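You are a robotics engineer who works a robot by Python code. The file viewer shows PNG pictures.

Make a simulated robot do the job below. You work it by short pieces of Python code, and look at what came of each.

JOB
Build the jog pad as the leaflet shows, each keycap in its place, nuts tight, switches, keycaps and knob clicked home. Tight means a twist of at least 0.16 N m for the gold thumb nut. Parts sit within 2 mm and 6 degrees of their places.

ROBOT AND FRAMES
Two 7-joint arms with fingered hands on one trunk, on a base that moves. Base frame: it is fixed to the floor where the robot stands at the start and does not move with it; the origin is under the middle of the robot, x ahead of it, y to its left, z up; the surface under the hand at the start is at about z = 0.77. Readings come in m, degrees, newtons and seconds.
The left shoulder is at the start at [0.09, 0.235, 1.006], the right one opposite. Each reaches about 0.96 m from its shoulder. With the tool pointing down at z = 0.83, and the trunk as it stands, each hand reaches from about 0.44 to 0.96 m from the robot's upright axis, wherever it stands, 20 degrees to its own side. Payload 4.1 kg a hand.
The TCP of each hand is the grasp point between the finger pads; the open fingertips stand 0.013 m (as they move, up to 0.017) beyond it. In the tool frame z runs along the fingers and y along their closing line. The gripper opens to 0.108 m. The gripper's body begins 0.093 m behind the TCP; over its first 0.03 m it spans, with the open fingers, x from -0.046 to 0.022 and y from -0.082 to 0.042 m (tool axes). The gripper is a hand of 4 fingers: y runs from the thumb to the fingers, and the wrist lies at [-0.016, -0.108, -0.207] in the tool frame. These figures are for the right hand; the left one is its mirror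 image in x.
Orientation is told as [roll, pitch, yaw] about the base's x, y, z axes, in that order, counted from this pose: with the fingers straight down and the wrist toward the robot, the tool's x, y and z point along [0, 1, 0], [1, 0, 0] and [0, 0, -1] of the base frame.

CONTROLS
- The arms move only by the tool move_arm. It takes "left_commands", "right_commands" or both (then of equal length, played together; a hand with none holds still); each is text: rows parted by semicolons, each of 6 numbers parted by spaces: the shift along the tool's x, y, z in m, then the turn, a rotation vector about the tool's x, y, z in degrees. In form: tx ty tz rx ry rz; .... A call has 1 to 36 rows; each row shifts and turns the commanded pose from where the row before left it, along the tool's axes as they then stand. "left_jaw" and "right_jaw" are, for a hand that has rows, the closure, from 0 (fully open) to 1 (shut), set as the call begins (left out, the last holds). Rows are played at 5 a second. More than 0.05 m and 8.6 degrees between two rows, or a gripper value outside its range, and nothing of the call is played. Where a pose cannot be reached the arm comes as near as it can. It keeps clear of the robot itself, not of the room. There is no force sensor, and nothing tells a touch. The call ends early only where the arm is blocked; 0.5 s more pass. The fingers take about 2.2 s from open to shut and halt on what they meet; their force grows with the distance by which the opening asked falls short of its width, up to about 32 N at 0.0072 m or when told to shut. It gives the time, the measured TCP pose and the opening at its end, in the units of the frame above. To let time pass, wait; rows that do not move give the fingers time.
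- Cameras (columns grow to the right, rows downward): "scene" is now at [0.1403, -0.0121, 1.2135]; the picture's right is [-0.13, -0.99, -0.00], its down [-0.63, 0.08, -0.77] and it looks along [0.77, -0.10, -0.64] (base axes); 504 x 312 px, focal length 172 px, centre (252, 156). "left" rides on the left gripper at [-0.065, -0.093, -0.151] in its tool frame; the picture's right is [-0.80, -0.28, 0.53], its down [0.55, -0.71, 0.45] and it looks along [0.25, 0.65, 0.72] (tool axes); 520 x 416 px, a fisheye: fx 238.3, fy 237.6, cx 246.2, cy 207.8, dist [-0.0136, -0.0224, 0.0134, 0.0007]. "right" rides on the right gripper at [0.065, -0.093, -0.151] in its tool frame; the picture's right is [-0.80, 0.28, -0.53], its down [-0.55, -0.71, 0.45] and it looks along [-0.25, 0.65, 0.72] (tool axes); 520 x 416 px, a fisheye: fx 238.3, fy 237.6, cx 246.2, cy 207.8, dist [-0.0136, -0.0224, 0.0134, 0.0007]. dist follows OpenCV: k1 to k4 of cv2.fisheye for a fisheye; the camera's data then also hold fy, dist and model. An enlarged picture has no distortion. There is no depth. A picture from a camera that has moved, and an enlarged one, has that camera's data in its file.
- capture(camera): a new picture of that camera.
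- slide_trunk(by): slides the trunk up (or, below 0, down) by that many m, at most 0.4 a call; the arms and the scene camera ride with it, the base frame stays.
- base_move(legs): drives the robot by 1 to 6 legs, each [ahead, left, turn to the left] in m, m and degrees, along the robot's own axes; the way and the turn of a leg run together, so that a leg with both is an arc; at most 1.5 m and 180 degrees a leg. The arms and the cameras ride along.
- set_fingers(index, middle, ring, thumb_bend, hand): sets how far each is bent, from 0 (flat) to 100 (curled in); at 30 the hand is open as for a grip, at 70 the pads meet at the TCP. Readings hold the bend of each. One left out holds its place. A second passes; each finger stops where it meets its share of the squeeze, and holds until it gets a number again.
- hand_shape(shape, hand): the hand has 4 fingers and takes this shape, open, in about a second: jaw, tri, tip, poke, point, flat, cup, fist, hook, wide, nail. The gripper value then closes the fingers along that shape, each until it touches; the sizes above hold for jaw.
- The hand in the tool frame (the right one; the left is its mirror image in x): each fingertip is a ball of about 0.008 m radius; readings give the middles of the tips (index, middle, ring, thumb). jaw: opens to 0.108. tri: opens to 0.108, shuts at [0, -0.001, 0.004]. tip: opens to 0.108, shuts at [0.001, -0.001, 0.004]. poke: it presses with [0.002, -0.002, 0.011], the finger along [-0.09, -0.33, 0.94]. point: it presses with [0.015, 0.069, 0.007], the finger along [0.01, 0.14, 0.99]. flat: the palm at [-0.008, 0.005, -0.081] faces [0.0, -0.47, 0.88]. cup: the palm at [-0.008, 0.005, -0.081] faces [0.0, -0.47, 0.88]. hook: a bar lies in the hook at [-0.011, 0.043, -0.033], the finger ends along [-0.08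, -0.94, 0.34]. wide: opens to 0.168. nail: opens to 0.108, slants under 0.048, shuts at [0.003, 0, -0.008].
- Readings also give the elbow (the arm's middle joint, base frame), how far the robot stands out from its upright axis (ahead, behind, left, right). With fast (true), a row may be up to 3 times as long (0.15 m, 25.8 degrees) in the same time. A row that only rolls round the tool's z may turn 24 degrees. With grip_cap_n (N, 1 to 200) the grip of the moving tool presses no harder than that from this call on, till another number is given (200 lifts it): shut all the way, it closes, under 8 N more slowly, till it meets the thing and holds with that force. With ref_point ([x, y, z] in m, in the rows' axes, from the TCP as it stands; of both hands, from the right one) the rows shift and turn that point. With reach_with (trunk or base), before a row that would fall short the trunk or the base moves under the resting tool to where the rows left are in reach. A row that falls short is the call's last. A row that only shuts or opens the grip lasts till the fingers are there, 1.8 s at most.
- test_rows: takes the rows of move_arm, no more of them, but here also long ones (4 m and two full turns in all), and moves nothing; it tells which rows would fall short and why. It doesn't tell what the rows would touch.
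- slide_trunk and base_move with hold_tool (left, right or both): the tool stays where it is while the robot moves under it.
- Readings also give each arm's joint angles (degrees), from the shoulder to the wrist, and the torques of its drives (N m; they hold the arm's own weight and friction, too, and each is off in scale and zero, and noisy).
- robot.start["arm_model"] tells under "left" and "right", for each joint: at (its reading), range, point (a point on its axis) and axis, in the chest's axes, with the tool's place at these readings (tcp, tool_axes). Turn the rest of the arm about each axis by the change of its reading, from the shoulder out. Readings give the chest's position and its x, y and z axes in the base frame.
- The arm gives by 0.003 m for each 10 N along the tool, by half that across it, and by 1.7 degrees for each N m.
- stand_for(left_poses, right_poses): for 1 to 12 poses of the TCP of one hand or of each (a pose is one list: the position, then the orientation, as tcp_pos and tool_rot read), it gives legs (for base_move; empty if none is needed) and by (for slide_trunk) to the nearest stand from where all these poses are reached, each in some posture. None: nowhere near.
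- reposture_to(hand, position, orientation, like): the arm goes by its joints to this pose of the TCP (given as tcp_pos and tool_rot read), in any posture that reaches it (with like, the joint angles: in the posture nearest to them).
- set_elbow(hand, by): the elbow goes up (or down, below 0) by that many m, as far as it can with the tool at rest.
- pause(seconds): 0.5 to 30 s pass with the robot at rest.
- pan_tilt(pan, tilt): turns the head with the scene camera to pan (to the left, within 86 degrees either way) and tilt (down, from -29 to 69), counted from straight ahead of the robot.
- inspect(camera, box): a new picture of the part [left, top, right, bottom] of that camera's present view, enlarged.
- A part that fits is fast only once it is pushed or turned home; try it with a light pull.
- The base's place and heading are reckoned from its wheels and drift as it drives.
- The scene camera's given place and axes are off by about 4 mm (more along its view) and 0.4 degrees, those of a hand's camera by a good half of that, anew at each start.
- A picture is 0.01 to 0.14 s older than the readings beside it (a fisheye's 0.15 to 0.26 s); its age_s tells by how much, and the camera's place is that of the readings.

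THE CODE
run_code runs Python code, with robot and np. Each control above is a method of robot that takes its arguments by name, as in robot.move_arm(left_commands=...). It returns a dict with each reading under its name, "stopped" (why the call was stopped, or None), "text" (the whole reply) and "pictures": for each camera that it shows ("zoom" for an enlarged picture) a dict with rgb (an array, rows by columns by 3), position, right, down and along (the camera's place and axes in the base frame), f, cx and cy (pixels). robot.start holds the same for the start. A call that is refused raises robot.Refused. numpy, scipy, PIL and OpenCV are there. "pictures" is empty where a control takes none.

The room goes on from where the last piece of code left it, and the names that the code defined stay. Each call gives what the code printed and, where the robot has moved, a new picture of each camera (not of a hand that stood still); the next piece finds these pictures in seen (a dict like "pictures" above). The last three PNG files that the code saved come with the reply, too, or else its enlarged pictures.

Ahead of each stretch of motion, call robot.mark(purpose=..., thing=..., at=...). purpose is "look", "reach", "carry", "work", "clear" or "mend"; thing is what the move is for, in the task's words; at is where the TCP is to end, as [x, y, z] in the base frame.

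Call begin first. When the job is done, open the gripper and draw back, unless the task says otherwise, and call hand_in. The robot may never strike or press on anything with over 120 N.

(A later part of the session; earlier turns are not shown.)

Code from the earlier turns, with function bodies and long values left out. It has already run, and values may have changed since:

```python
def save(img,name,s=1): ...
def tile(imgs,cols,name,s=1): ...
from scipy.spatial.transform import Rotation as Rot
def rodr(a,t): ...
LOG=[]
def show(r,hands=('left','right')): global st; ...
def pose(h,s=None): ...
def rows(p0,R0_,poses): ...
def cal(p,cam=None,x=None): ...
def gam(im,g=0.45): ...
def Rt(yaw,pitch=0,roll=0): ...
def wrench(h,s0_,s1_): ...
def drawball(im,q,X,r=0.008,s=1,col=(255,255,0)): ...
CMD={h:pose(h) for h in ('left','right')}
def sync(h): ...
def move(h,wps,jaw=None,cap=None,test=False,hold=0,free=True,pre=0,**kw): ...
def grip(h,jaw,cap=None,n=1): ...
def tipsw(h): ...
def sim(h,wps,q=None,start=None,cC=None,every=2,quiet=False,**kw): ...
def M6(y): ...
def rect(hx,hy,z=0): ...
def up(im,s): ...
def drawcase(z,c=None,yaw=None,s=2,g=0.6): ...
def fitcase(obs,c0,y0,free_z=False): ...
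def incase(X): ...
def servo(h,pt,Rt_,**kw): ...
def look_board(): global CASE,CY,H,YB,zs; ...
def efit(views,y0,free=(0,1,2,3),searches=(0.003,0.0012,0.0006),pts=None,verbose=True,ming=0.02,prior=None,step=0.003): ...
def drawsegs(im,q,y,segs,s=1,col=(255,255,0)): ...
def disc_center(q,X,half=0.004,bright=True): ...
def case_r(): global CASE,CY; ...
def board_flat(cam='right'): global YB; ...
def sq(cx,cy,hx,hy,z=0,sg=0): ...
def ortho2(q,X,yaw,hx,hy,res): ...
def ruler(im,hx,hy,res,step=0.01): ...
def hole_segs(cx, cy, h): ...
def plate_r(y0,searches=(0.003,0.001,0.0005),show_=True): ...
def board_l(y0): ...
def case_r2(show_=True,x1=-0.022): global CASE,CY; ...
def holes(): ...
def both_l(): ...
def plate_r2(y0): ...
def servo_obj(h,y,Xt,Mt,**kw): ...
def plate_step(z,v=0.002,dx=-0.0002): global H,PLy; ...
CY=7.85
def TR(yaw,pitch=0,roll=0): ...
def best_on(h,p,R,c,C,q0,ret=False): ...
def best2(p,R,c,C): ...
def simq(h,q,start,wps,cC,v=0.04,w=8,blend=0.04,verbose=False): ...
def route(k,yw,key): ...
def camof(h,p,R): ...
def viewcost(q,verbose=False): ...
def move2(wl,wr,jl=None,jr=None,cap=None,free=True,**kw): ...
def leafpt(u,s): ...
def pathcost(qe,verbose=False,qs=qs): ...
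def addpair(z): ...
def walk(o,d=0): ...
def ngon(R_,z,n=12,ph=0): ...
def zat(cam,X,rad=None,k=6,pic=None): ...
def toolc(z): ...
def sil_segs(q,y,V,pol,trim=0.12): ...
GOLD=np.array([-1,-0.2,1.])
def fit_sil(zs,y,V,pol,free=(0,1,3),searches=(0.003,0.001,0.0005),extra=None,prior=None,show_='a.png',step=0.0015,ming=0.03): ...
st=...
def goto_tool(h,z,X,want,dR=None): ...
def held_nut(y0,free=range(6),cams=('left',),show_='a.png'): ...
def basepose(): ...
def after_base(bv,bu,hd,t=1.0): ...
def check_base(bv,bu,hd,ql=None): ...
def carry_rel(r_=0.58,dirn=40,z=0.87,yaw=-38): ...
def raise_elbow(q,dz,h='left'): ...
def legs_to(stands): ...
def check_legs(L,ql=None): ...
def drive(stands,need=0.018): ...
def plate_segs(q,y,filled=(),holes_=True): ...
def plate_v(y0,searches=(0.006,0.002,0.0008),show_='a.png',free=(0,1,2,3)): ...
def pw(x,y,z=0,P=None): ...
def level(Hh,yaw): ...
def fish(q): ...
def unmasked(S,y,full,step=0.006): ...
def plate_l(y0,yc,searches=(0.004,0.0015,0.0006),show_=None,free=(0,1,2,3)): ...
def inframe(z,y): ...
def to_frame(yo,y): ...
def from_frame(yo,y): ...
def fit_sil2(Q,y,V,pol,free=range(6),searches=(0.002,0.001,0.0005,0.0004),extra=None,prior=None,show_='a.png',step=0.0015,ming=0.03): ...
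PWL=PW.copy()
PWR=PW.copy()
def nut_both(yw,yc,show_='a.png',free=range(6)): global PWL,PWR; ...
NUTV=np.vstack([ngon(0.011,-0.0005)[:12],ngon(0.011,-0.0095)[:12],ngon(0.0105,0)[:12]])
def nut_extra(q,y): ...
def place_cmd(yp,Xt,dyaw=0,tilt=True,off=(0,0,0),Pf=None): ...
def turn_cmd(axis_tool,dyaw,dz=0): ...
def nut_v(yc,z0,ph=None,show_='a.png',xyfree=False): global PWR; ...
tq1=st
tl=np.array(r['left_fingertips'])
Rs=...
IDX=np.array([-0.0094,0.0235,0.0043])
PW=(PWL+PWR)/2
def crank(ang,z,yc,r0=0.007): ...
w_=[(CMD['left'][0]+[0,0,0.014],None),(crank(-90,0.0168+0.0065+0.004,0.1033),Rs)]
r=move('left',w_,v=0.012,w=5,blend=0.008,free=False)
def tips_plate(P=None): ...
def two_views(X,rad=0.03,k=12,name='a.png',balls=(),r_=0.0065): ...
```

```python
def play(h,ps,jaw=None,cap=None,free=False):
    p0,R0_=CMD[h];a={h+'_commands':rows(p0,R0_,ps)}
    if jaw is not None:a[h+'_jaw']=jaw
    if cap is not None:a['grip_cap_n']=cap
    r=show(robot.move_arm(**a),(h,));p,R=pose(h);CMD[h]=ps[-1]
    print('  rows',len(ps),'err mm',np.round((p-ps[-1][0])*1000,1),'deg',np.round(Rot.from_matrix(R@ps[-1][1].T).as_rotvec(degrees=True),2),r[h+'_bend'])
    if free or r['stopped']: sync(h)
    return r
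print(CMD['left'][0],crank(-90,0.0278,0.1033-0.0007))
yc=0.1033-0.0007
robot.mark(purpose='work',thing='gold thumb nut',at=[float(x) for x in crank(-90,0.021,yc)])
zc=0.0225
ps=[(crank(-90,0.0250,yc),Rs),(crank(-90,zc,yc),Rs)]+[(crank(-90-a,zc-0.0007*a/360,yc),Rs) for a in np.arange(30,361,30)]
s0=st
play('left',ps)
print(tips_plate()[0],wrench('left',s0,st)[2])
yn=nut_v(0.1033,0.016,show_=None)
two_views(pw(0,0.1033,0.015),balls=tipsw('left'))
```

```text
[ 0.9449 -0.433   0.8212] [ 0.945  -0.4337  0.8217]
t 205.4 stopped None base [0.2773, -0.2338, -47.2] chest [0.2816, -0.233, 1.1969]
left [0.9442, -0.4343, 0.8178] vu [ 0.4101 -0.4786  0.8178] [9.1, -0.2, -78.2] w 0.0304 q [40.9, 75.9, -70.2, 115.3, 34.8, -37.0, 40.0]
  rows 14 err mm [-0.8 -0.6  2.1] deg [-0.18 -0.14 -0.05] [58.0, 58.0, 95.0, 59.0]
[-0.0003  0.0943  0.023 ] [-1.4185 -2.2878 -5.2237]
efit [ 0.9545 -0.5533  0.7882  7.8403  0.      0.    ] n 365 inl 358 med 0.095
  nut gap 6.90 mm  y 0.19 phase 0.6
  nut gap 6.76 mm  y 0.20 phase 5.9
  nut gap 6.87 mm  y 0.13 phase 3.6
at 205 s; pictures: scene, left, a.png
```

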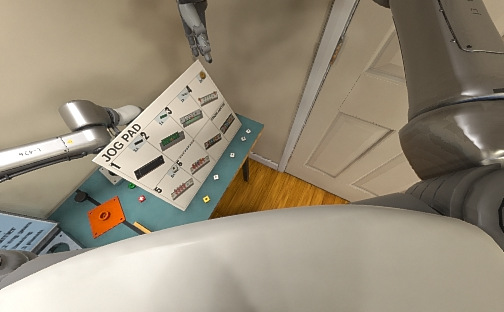

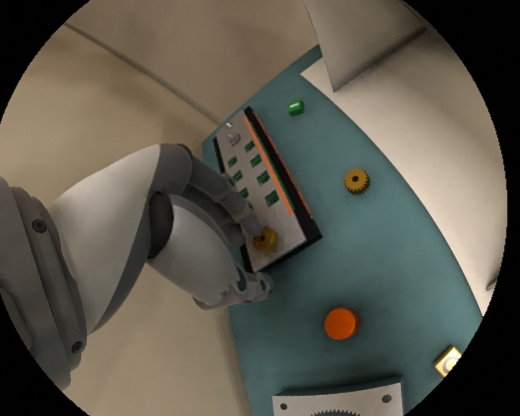

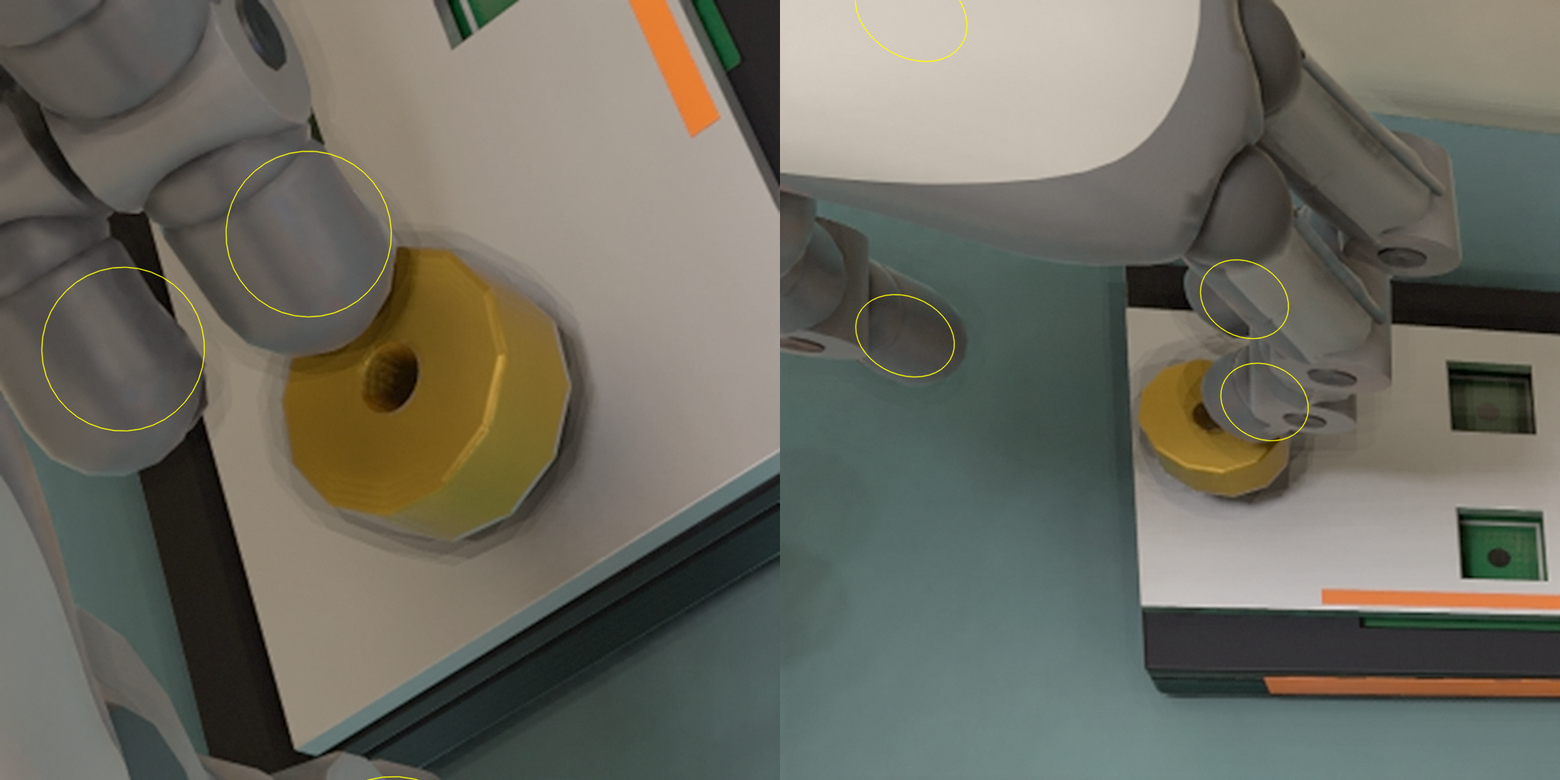

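```python
PWL=plate_l(PWL,0.1033)
zl=zat('left',pw(0,0.098,0.018,PWL),0.018)
pt,Rt_=toolc(zl)
print('tip by camera',(pt+Rt_@IDX-PWL[:3])@M6(PWL))
print('tip by cmd',(CMD['left'][0]+CMD['left'][1]@IDX-PW[:3])@M6(PW))
zr=zat('right',pw(0,0.098,0.018,PWR),k=24)
tile([up(gam(zl['rgb'],0.6),2),up(gam(zr['rgb'],0.6),2)],2,'a.png',0.8)
print(st['left_joint torques'],s0['left_joint torques'])
```

```text
efit [ 0.9552 -0.5515  0.7884  7.9451  0.      0.    ] n 229 inl 228 med 0.04
tip by camera [-0.0001  0.0945  0.0242]
tip by cmd [-0.      0.0956  0.0218]
[14.64, 10.42, 6.8, 3.66, -0.57, 0.83, 0.26] [17.24, 13.08, 7.94, 3.05, -0.86, 0.76, 0.19]
at 205 s; pictures: a.png
```

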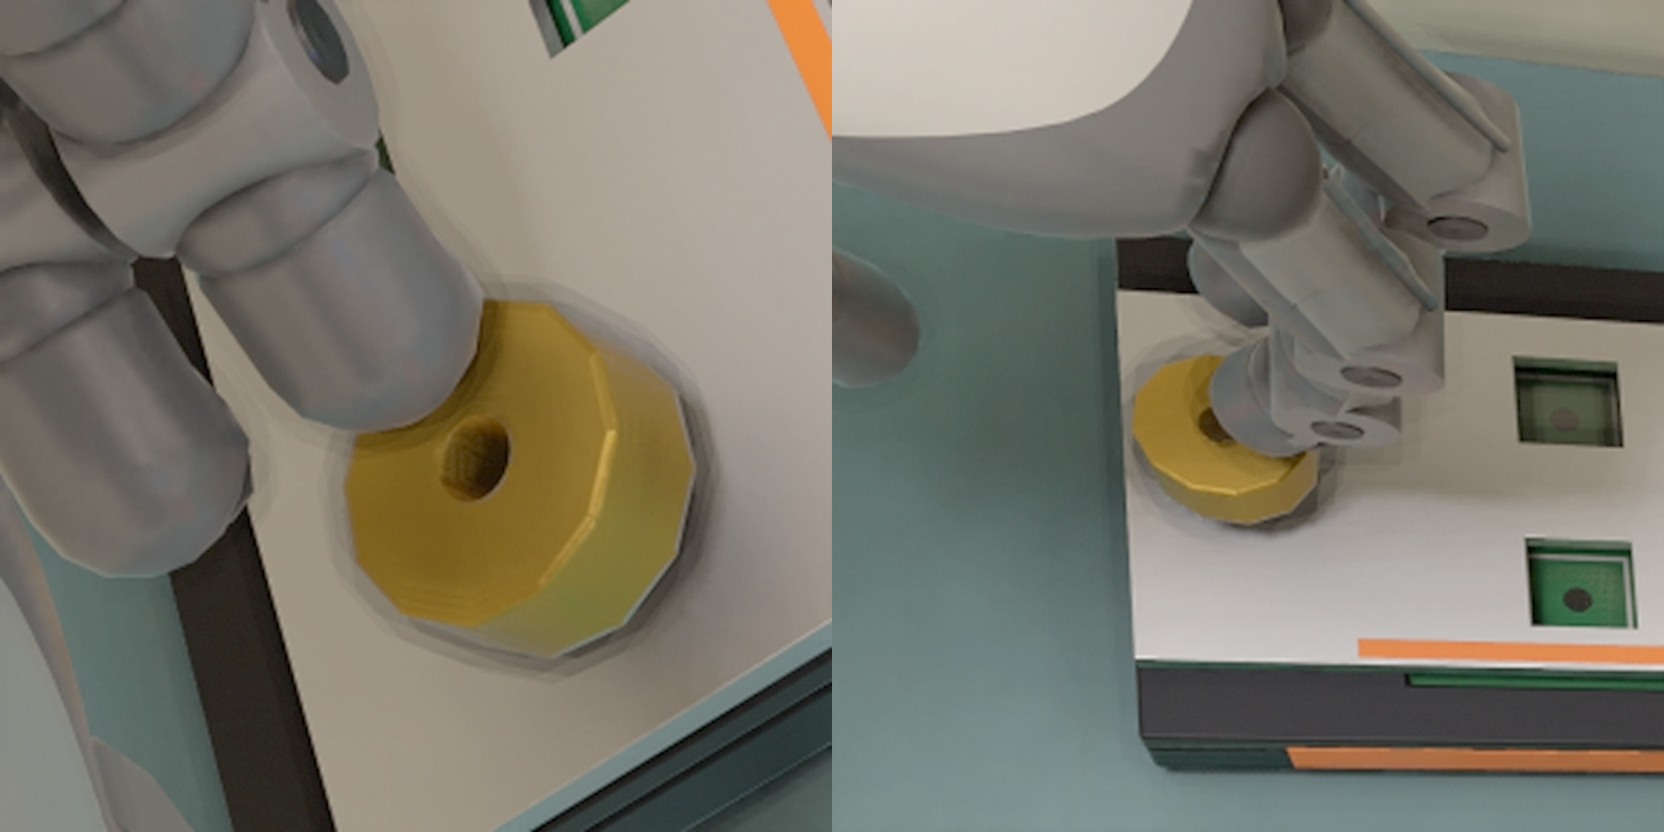

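```python
ph0=nut_v(0.1033,0.0168,ph=3,show_=None)
yc=0.1033
zc=0.0192
ps=[(crank(-90,zc+0.001,yc,0.0075),Rs),(crank(-90,zc,yc,0.008),Rs)]+[(crank(-90-a,zc-0.001*a/360,yc,0.008),Rs) for a in np.arange(30,361,30)]
s1=st
play('left',ps)
print(tips_plate()[0],wrench('left',s0,st)[2])
yn=nut_v(0.1033,0.016,show_=None)
PWL=plate_l(PWL,0.1033)
zl=zat('left',pw(0,0.098,0.018,PWL),0.018)
pt,Rt_=toolc(zl)
print('tip by camera',(pt+Rt_@IDX-PWL[:3])@M6(PWL))
print('tip by cmd',(CMD['left'][0]+CMD['left'][1]@IDX-PW[:3])@M6(PW))
zr=zat('right',pw(0,0.098,0.018,PWR),k=24)
tile([up(gam(zl['rgb'],0.6),2),up(gam(zr['rgb'],0.6),2)],2,'a.png',0.8)
```

```text
efit [ 0.9545 -0.5533  0.7882  7.8398  0.      0.    ] n 365 inl 357 med 0.092
  nut gap 6.87 mm  y 0.19 phase 0.8
t 208.7 stopped None base [0.2773, -0.2337, -47.2] chest [0.2808, -0.2309, 1.1969]
left [0.9459, -0.4327, 0.8158] vu [ 0.4119 -0.4772  0.8158] [9.3, -0.2, -78.0] w 0.0303 q [40.6, 75.6, -69.9, 114.7, 34.9, -37.0, 39.5]
  rows 14 err mm [0.8 1.3 3.7] deg [-0.13 -0.33  0.15] [62.0, 58.0, 95.0, 59.0]
[0.0015 0.1001 0.0237] [-3.441  -7.6719 -7.8099]
efit [ 0.9543 -0.5536  0.7876  7.8718  0.      0.    ] n 362 inl 358 med 0.082
  nut gap 7.39 mm  y 0.07 phase 17.9
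  nut gap 7.03 mm  y 0.15 phase 7.2
  nut gap 7.37 mm  y 0.06 phase 23.3
efit [ 0.9537 -0.551   0.7879  7.9349  0.      0.    ] n 229 inl 228 med 0.04
tip by camera [0.0015 0.095  0.022 ]
tip by cmd [0.     0.0953 0.0182]
at 209 s; pictures: scene, a.png
```

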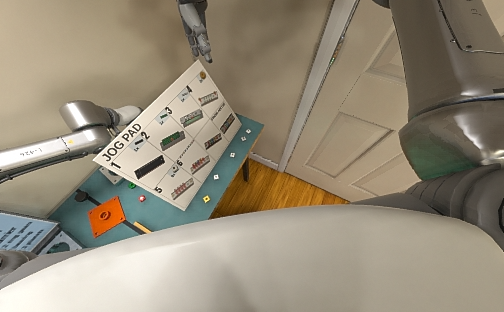

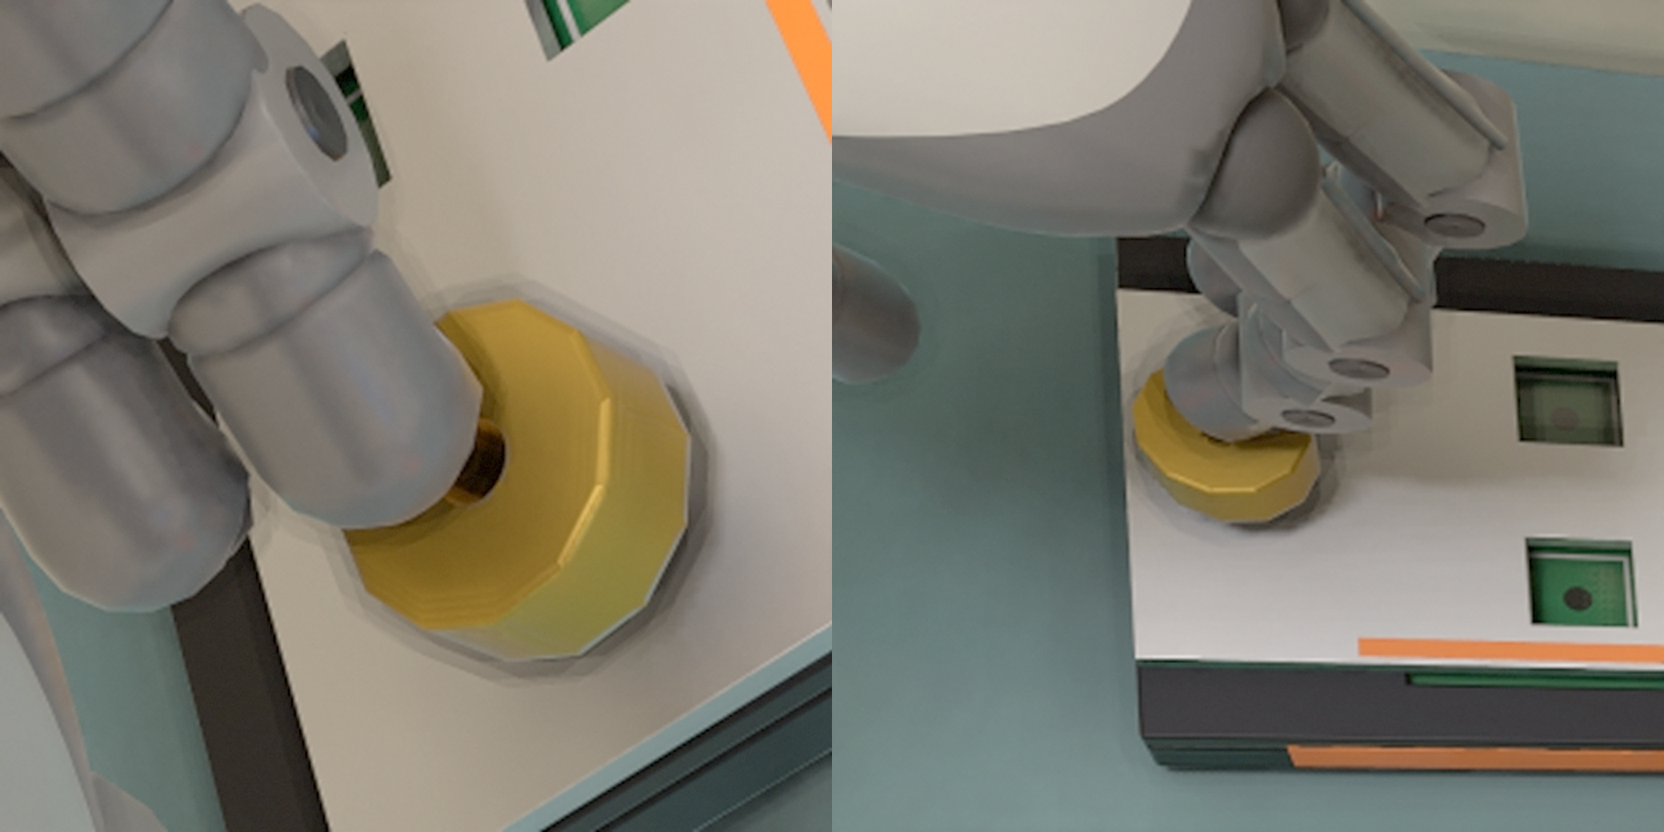

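```python
am=robot.start['arm_model']['left']
print([j['range'] for j in am['joints']] if 'joints' in am else am)
X=pw(0,0.1033,0.016)
q,e=sim('left',[(X+[0,0,0.012],Rt(CY-86)),(X,Rt(CY-80))],quiet=True)
sim('left',[(X,Rt(CY+0))],q=q,start=e,every=1,w=8)
sim('left',[(X,Rt(CY-125))],q=q,start=e,every=1,w=8)
```

```text
{'at': [68.4, 43.07, -26.88, 114.88, 54.67, -115.51, 58.8], 'range': [[-66.0, 170.0], [-23.0, 147.0], [-147.0, 147.0], [2.0, 144.0], [-164.0, 164.0], [-115.0, 115.0], [-172.0, 172.0]], 'point': [[0.0663, 0.1666, 0.0004], [0.0865, 0.2361, 0.0135], [0.1826, 0.2953, -0.0077], [0.4231, 0.4139, -0.0381], [0.4654, 0.339, 0.0308], [0.5345, 0.1996, 0.2053], [0.5678, 0.1996, 0.1616]], 'axis': [[0.0011, -0.9556, -0.2946], [0.3648, -0.2739, 0.8899], [-0.8372, -0.5147, 0.1848], [0.1984, -0.6008, -0.7744], [-0.1101, 0.7715, -0.6267], [-0.6798, -0.5184, -0.5188], [-0.607, 0.0007, 0.7947]], 'slides': [False, False, False, False, False, False, False], 'tcp': [0.644, 0.1833, -0.0009], 'tool_axes': [[0.0, 1.0, -0.0009], [1.0, 0.0, 0.0065], [0.0065, -0.0009, -1.0]]}
rows 5 worst (0.042, 'back', 2, 4) end [ 43  73 -70 111  44 -36  42] 
0 [ 0.405 -0.495  0.804] [ 41  72 -69 112  41 -38  46] ((0.056, 'chart'), (0.066, 'back'), (0.039, 'back')) 
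1 [ 0.405 -0.495  0.804] [ 39  71 -66 112  36 -42  54] ((0.057, 'chart'), (0.076, 'back'), (0.035, 'back')) 
2 [ 0.405 -0.495  0.804] [ 38  70 -64 113  32 -48  62] ((0.057, 'chart'), (0.082, 'leaf'), (0.03, 'back')) 
3 [ 0.405 -0.495  0.804] [ 36  68 -63 114  28 -54  69] ((0.051, 'leaf'), (0.07, 'leaf'), (0.025, 'back')) 
4 [ 0.405 -0.495  0.804] [ 36  66 -62 114  26 -60  75] ((0.043, 'leaf'), (0.058, 'leaf'), (0.022, 'back')) 
5 [ 0.405 -0.495  0.804] [ 36  64 -61 115  24 -67  81] ((0.033, 'g1'), (0.048, 'leaf'), (0.02, 'back')) 
6 [ 0.405 -0.495  0.804] [ 36  62 -60 115  24 -73  87] ((0.024, 'g1'), (0.039, 'leaf'), (0.019, 'back')) 
7 [ 0.405 -0.495  0.804] [ 36  60 -60 114  23 -79  92] ((0.018, 'leaf'), (0.031, 'leaf'), (0.019, 'back')) 
8 [ 0.405 -0.495  0.804] [ 36  58 -59 114  23 -85  97] ((0.011, 'leaf'), (0.024, 'leaf'), (0.02, 'back')) 
9 [ 0.405 -0.495  0.804] [ 37  56 -59 113  23 -91 102] ((0.005, 'leaf'), (0.019, 'leaf'), (0.022, 'back')) 
10 [ 0.405 -0.495  0.804] [ 37  53 -58 111  24 -96 107] ((0.0, 'leaf'), (0.015, 'leaf'), (0.026, 'back')) 
11 [ 0.405 -0.495  0.804] [  37   52  -57  110   25 -100  111] ((-0.002, 'leaf'), (0.014, 'leaf'), (0.028, 'back')) 
12 [ 0.405 -0.495  0.804] [  38   51  -57  110   25 -102  112] ((-0.003, 'leaf'), (0.013, 'leaf'), (0.03, 'back')) 
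rows 13 worst (-0.003, 'leaf', 0, 12) end [  38   51  -57  110   25 -102  112] 
0 [ 0.405 -0.495  0.804] [ 44  73 -71 111  47 -34  38] ((0.054, 'chart'), (0.056, 'back'), (0.044, 'back')) 
1 [ 0.405 -0.495  0.804] [ 47  74 -75 110  54 -30  29] ((0.053, 'chart'), (0.047, 'back'), (0.05, 'back')) 
2 [ 0.405 -0.495  0.804] [ 52  75 -80 108  66 -26  14] ((0.055, 'chart'), (0.035, 'back'), (0.044, 'back')) 
3 [ 0.405 -0.495  0.804] [ 57  75 -83 106  81 -25  -3] ((0.05, 'back'), (0.024, 'back'), (0.034, 'back')) 
4 [ 0.405 -0.495  0.804] [ 59  74 -82 103  96 -28 -22] ((0.045, 'back'), (0.01, 'back'), (0.025, 'back')) 
5 [ 0.405 -0.495  0.804] [ 58  72 -79 100 106 -34 -38] ((0.04, 'back'), (-0.004, 'back'), (0.016, 'back')) 
6 [ 0.405 -0.495  0.804] [ 57  71 -76  97 111 -38 -46] ((0.037, 'back'), (-0.013, 'back'), (0.011, 'back')) 
7 [ 0.405 -0.495  0.804] [ 57  71 -76  96 113 -40 -50] ((0.035, 'back'), (-0.017, 'back'), (0.008, 'back')) 
rows 8 worst (-0.017, 'back', 1, 7) end [ 57  71 -76  96 113 -40 -50]
at 209 s; pictures: none, as the robot has not moved
```

```python
y0=from_frame(np.array([0,0.1033,0.0172,19,0,0.]),PWL)
ynp,Hn,zl=nut_both(y0,0.1033,free=(0,1,2,3))
```

```text
efit [ 0.9537 -0.551   0.7879  7.9433  0.      0.    ] n 230 inl 229 med 0.039
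efit [ 0.9544 -0.5536  0.7874  7.8883  0.      0.    ] n 366 inl 362 med 0.077
efit [ 0.0001  0.1034  0.0163 29.1515  0.      0.    ] n 79 inl 46 med 0.169
nut bottom rel stud (mm) [0.11 0.06 6.31] axis [0. 0.] phase 29.2 in tool [-0.0112  0.015   0.0097]
at 209 s; pictures: a.png
```

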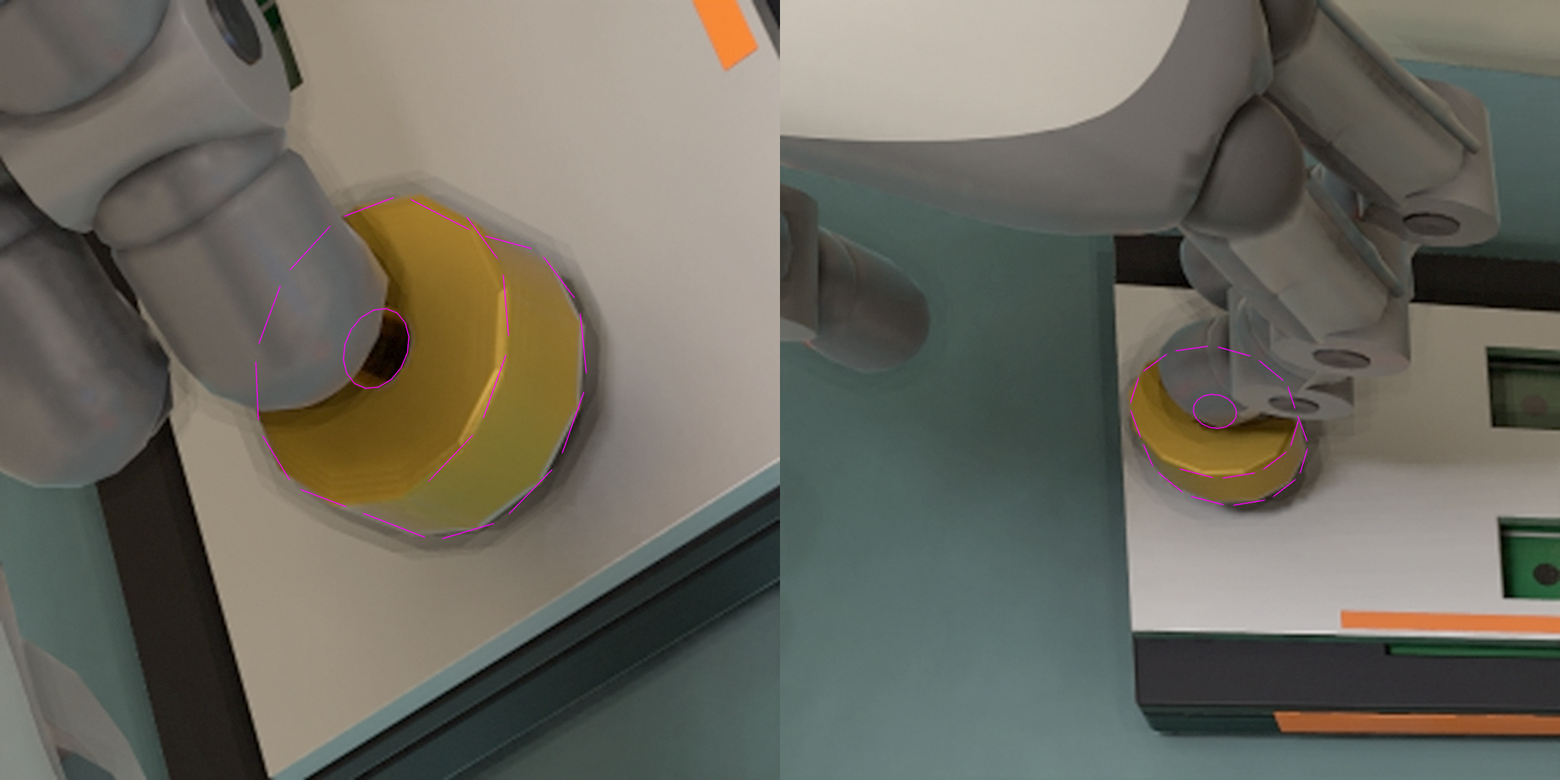

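```python
XA=pw(0,0.1033,0)
pc,Rc=CMD['left']
wps=[(pc+[0,0,0.009],Rc),(XA+[0,0,0.031],Rt(CY-65)),(XA+[0,0,0.0145],Rt(CY-24))]
sim('left',wps,v=0.012,w=8,blend=0.004,every=3)
robot.mark(purpose='reach',thing='gold thumb nut',at=[float(x) for x in wps[-1][0]])
move('left',wps,v=0.012,w=8,blend=0.004,free=False)
PWL=plate_l(PWL,0.1033)
y0=from_frame(np.array([0,0.1033,0.0168,17,0,0.]),PWL)
ynp,Hn,zl=nut_both(y0,0.1033,free=(0,1,2,3))
print(st['left_fingertips'])
```

```text
0 [ 0.411 -0.478  0.817] [ 42  75 -70 115  36 -38  39] ((0.058, 'chart'), (0.074, 'back'), (0.045, 'back')) 
3 [ 0.406 -0.492  0.82 ] [ 39  72 -65 115  34 -46  57] ((0.056, 'leaf'), (0.085, 'leaf'), (0.032, 'back')) 
6 [ 0.405 -0.495  0.812] [ 36  66 -61 115  26 -64  78] ((0.035, 'leaf'), (0.052, 'leaf'), (0.021, 'back')) 
9 [ 0.405 -0.495  0.804] [ 36  60 -60 114  23 -81  94] ((0.016, 'leaf'), (0.029, 'leaf'), (0.019, 'back')) 
10 [ 0.405 -0.495  0.803] [ 36  59 -60 114  23 -83  96] ((0.014, 'leaf'), (0.027, 'leaf'), (0.02, 'back')) 
rows 11 worst (0.014, 'leaf', 0, 10) end [ 36  59 -60 114  23 -83  96] 
t 211.4 stopped None base [0.2773, -0.2338, -47.2] chest [0.2833, -0.2329, 1.1987]
left [0.9403, -0.4505, 0.8031] vu [ 0.4045 -0.4943  0.8031] [-0.4, -0.2, -15.9] w 0.0311 q [35.3, 59.3, -59.6, 114.3, 22.0, -82.1, 96.6]
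  rows 11 err mm [-0.1  0.4  0.4] deg [-0.44 -0.08  0.25] [57.0, 58.0, 95.0, 59.0]
efit [ 0.9546 -0.5529  0.7879  8.1734  0.      0.    ] n 232 inl 230 med 0.035
efit [ 0.9546 -0.5529  0.7879  8.1801  0.      0.    ] n 235 inl 233 med 0.039
efit [ 0.9547 -0.5547  0.7879  7.9755  0.      0.    ] n 352 inl 329 med 0.099
efit [ 0.0008  0.1036  0.0152 26.4209  0.      0.    ] n 100 inl 71 med 0.121
nut bottom rel stud (mm) [0.81 0.33 5.22] axis [0. 0.] phase 26.4 in tool [0.0004 0.0005 0.0007]
[[-0.0087, 0.0242, 0.0053], [0.0087, 0.024, 0.004], [0.0265, -0.007, -0.0595], [0.002, -0.0255, 0.0041]]
at 211 s; pictures: scene, left, a.png
```

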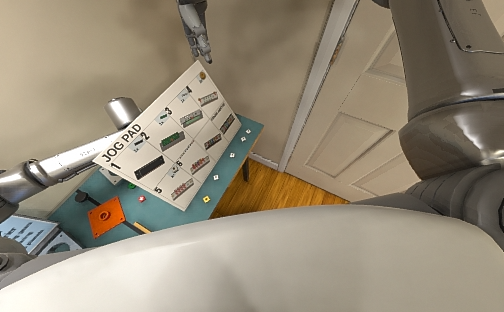

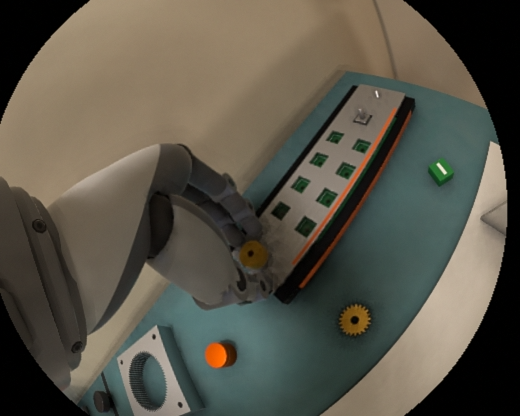

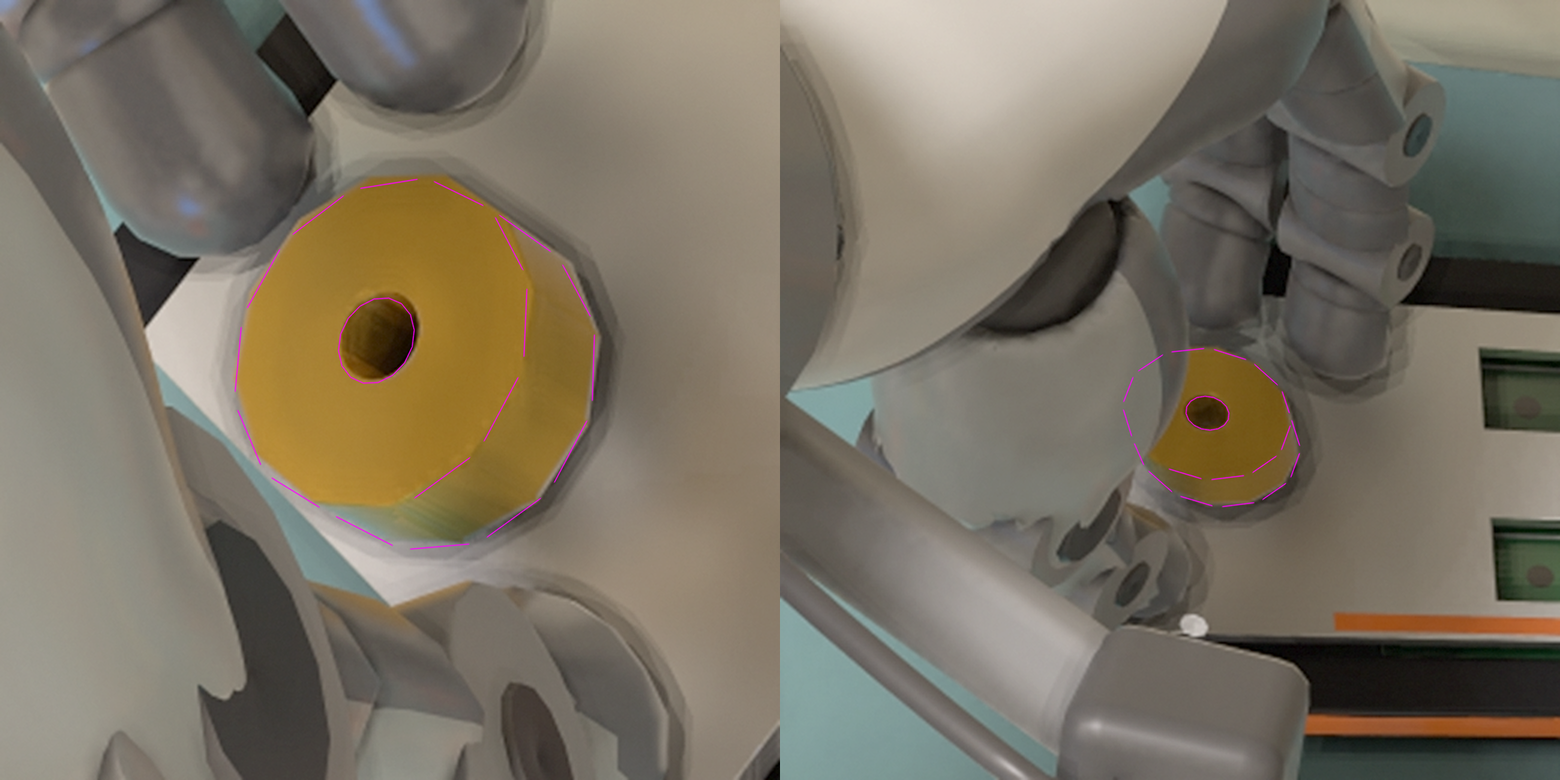

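```python
import io,contextlib,re
def quiet(f,*a,**k):
    b=io.StringIO()
    with contextlib.redirect_stdout(b): r=f(*a,**k)
    return r,b.getvalue()
def nut_l(yc,z0,show_='a.png',free=(2,3),xy0=(0,0)):
    global PWL,zl
    PWL,_=quiet(plate_l,PWL,yc);zl=zat('left',pw(0,yc,z0-0.004,PWL),0.022);q=inframe(zl,PWL);res=[]
    for p_ in (0,7.5,15,22.5):
        y=np.array([xy0[0],yc+xy0[1],z0,p_,0,0.])
        for sr in (0.0015,0.0008,0.0005,0.0004):
            S=sil_segs(q,y,NUTV,GOLD)+nut_extra(q,y);y,t=quiet(efit,[(q,S)],y,free=free,searches=(sr,),step=0.0012,ming=0.02)
        m=re.search(r'n (\d+) inl (\d+) med ([\d.]+)',t);res.append((float(m[3])*50/int(m[2]),y,S,m[0]))
    res.sort(key=lambda a:a[0]);_,y,S,t=res[0]
    print('nut_l gap %.2f phase %.1f xy'%((y[2]-0.01)*1000,y[3]%30),np.round((y[:2]-[0,yc])*1000,2),t,'| others',[(round((r[1][2]-.01)*1000,2),round(r[1][3]%30,1),r[3]) for r in res[1:]])
    pt,Rt_=toolc(zl);print('   nut top in tool',Rt_.T@(from_frame(y,PWL)[:3]-pt),'PWL',PWL[:4])
    if show_: im=up(gam(q['rgb'],0.7),2);drawsegs(im,q,y,S,2,(255,0,255));save(im,show_,0.8)
    return y
y1=nut_l(0.1033,0.0165)
y1=nut_l(0.1033,0.0165,free=(0,1,2,3),show_='b.png')
```

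```text
nut_l gap 6.25 phase 17.1 xy [0. 0.] n 71 inl 55 med 0.106 | others [(np.float64(6.27), np.float64(17.0), 'n 71 inl 54 med 0.113'), (np.float64(6.26), np.float64(16.4), 'n 71 inl 52 med 0.111'), (np.float64(6.27), np.float64(18.5), 'n 73 inl 55 med 0.132')]
   nut top in tool [-0.0003 -0.0001 -0.0004] PWL [ 0.9546 -0.5529  0.7879  8.1798]
nut_l gap 4.71 phase 19.0 xy [ 1.22 -0.01] n 74 inl 61 med 0.089 | others [(np.float64(3.78), np.float64(19.1), 'n 74 inl 71 med 0.122'), (np.float64(3.86), np.float64(18.0), 'n 74 inl 68 med 0.118'), (np.float64(4.03), np.float64(18.3), 'n 74 inl 70 med 0.125')]
   nut top in tool [0.0002 0.001  0.0012] PWL [ 0.9546 -0.5529  0.7879  8.18  ]
at 211 s; pictures: a.png, b.png
```

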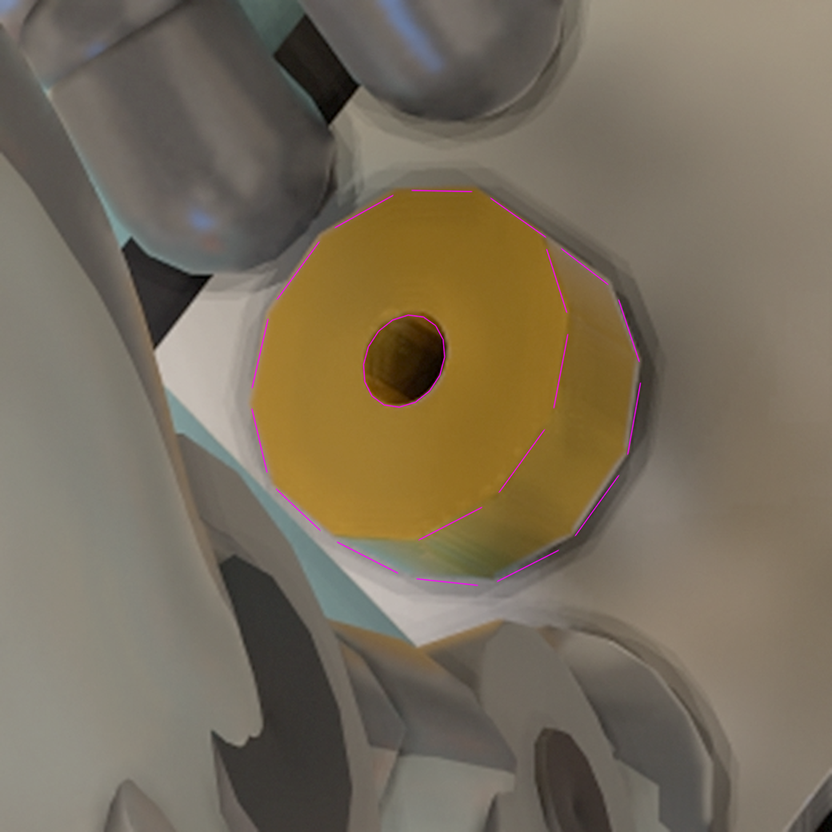

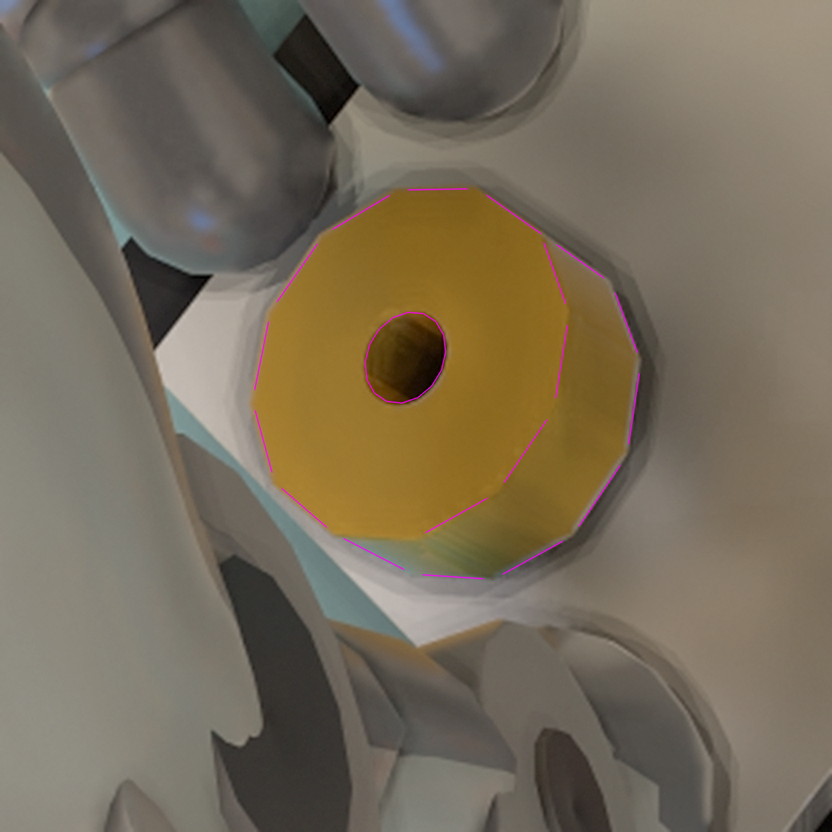

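```python
def roll_rows(tot):
    n=int(np.ceil(abs(tot)/22.0));return '; '.join(['0 0 0 0 0 %.3f'%(tot/n)]*n)
def arm(rows_,jaw=None,cap=None,verbose=True):
    a={'left_commands':rows_}
    if jaw is not None:a['left_jaw']=jaw
    if cap is not None:a['grip_cap_n']=cap
    global st
    r=robot.move_arm(**a);st=r;LOG.append({k:v for k,v in r.items() if k!='pictures'})
    p,R=CMD['left']
    for row in rows_.split(';'):
        x=np.array(row.split(),float);p=p+R@x[:3];R=R@Rot.from_rotvec(x[3:],degrees=True).as_matrix()
    CMD['left']=(p,R)
    if verbose or r['stopped']: print('t',r['clock'],r['stopped'],r['left_tcp_pos'],r['left_tool_rot'],'w',r['left_width'],r['left_bend'],'tq',r['left_joint torques'][4:],'q',np.round(r['left_joint angles']).astype(int))
    if r['stopped']: sync('left');raise RuntimeError(r['stopped'])
    return r
Z0='0 0 0 0 0 0'
robot.mark(purpose='work',thing='gold thumb nut',at=[float(x) for x in CMD['left'][0]])
arm(Z0,1.0,7)
arm(roll_rows(78))
ya=nut_v(0.1033,0.0162,show_='b.png')
arm(Z0,0.76)
arm(roll_rows(-78))
y2=nut_l(0.1033,0.016)
```

```text
t 212.9 None [0.9403, -0.4527, 0.8029] [-0.3, -0.2, -16.0] w 0.0116 [65.0, 65.0, 98.0, 66.0] tq [-1.42, 0.07, 0.14] q [ 35  59 -60 114  22 -82  96]
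t 214.2 None [0.9408, -0.4507, 0.8026] [-0.1, 0.2, -94.0] w 0.0116 [66.0, 66.0, 100.0, 66.0] tq [-0.8, 1.52, 0.18] q [ 56  75 -84 107  77 -24   1]
efit [ 0.9545 -0.5551  0.7883  7.8834  0.      0.    ] n 357 inl 346 med 0.079
  nut gap 6.53 mm  y 0.15 phase 20.0
  nut gap 6.49 mm  y 0.12 phase 19.8
  nut gap 6.50 mm  y 0.12 phase 21.8
t 215.7 None [0.9414, -0.4515, 0.8026] [-0.1, 0.1, -94.0] w 0.0247 [60.0, 60.0, 96.0, 61.0] tq [-0.66, 0.97, 0.23] q [ 56  75 -84 107  78 -24   0]
t 216.9 None [0.9407, -0.4507, 0.8038] [-0.1, -0.3, -15.9] w 0.0249 [60.0, 60.0, 95.0, 61.0] tq [-1.49, 0.19, 0.16] q [ 33  58 -56 114  21 -83  94]
nut_l gap 6.06 phase 12.5 xy [0. 0.] n 68 inl 39 med 0.204 | others [(np.float64(6.07), np.float64(13.6), 'n 68 inl 39 med 0.204'), (np.float64(6.07), np.float64(13.7), 'n 68 inl 39 med 0.207'), (np.float64(6.18), np.float64(18.9), 'n 67 inl 36 med 0.245')]
   nut top in tool [-0.0002  0.0002  0.0007] PWL [ 0.956  -0.5523  0.7871  8.9501]
at 217 s; pictures: scene, left, b.png, a.png
```

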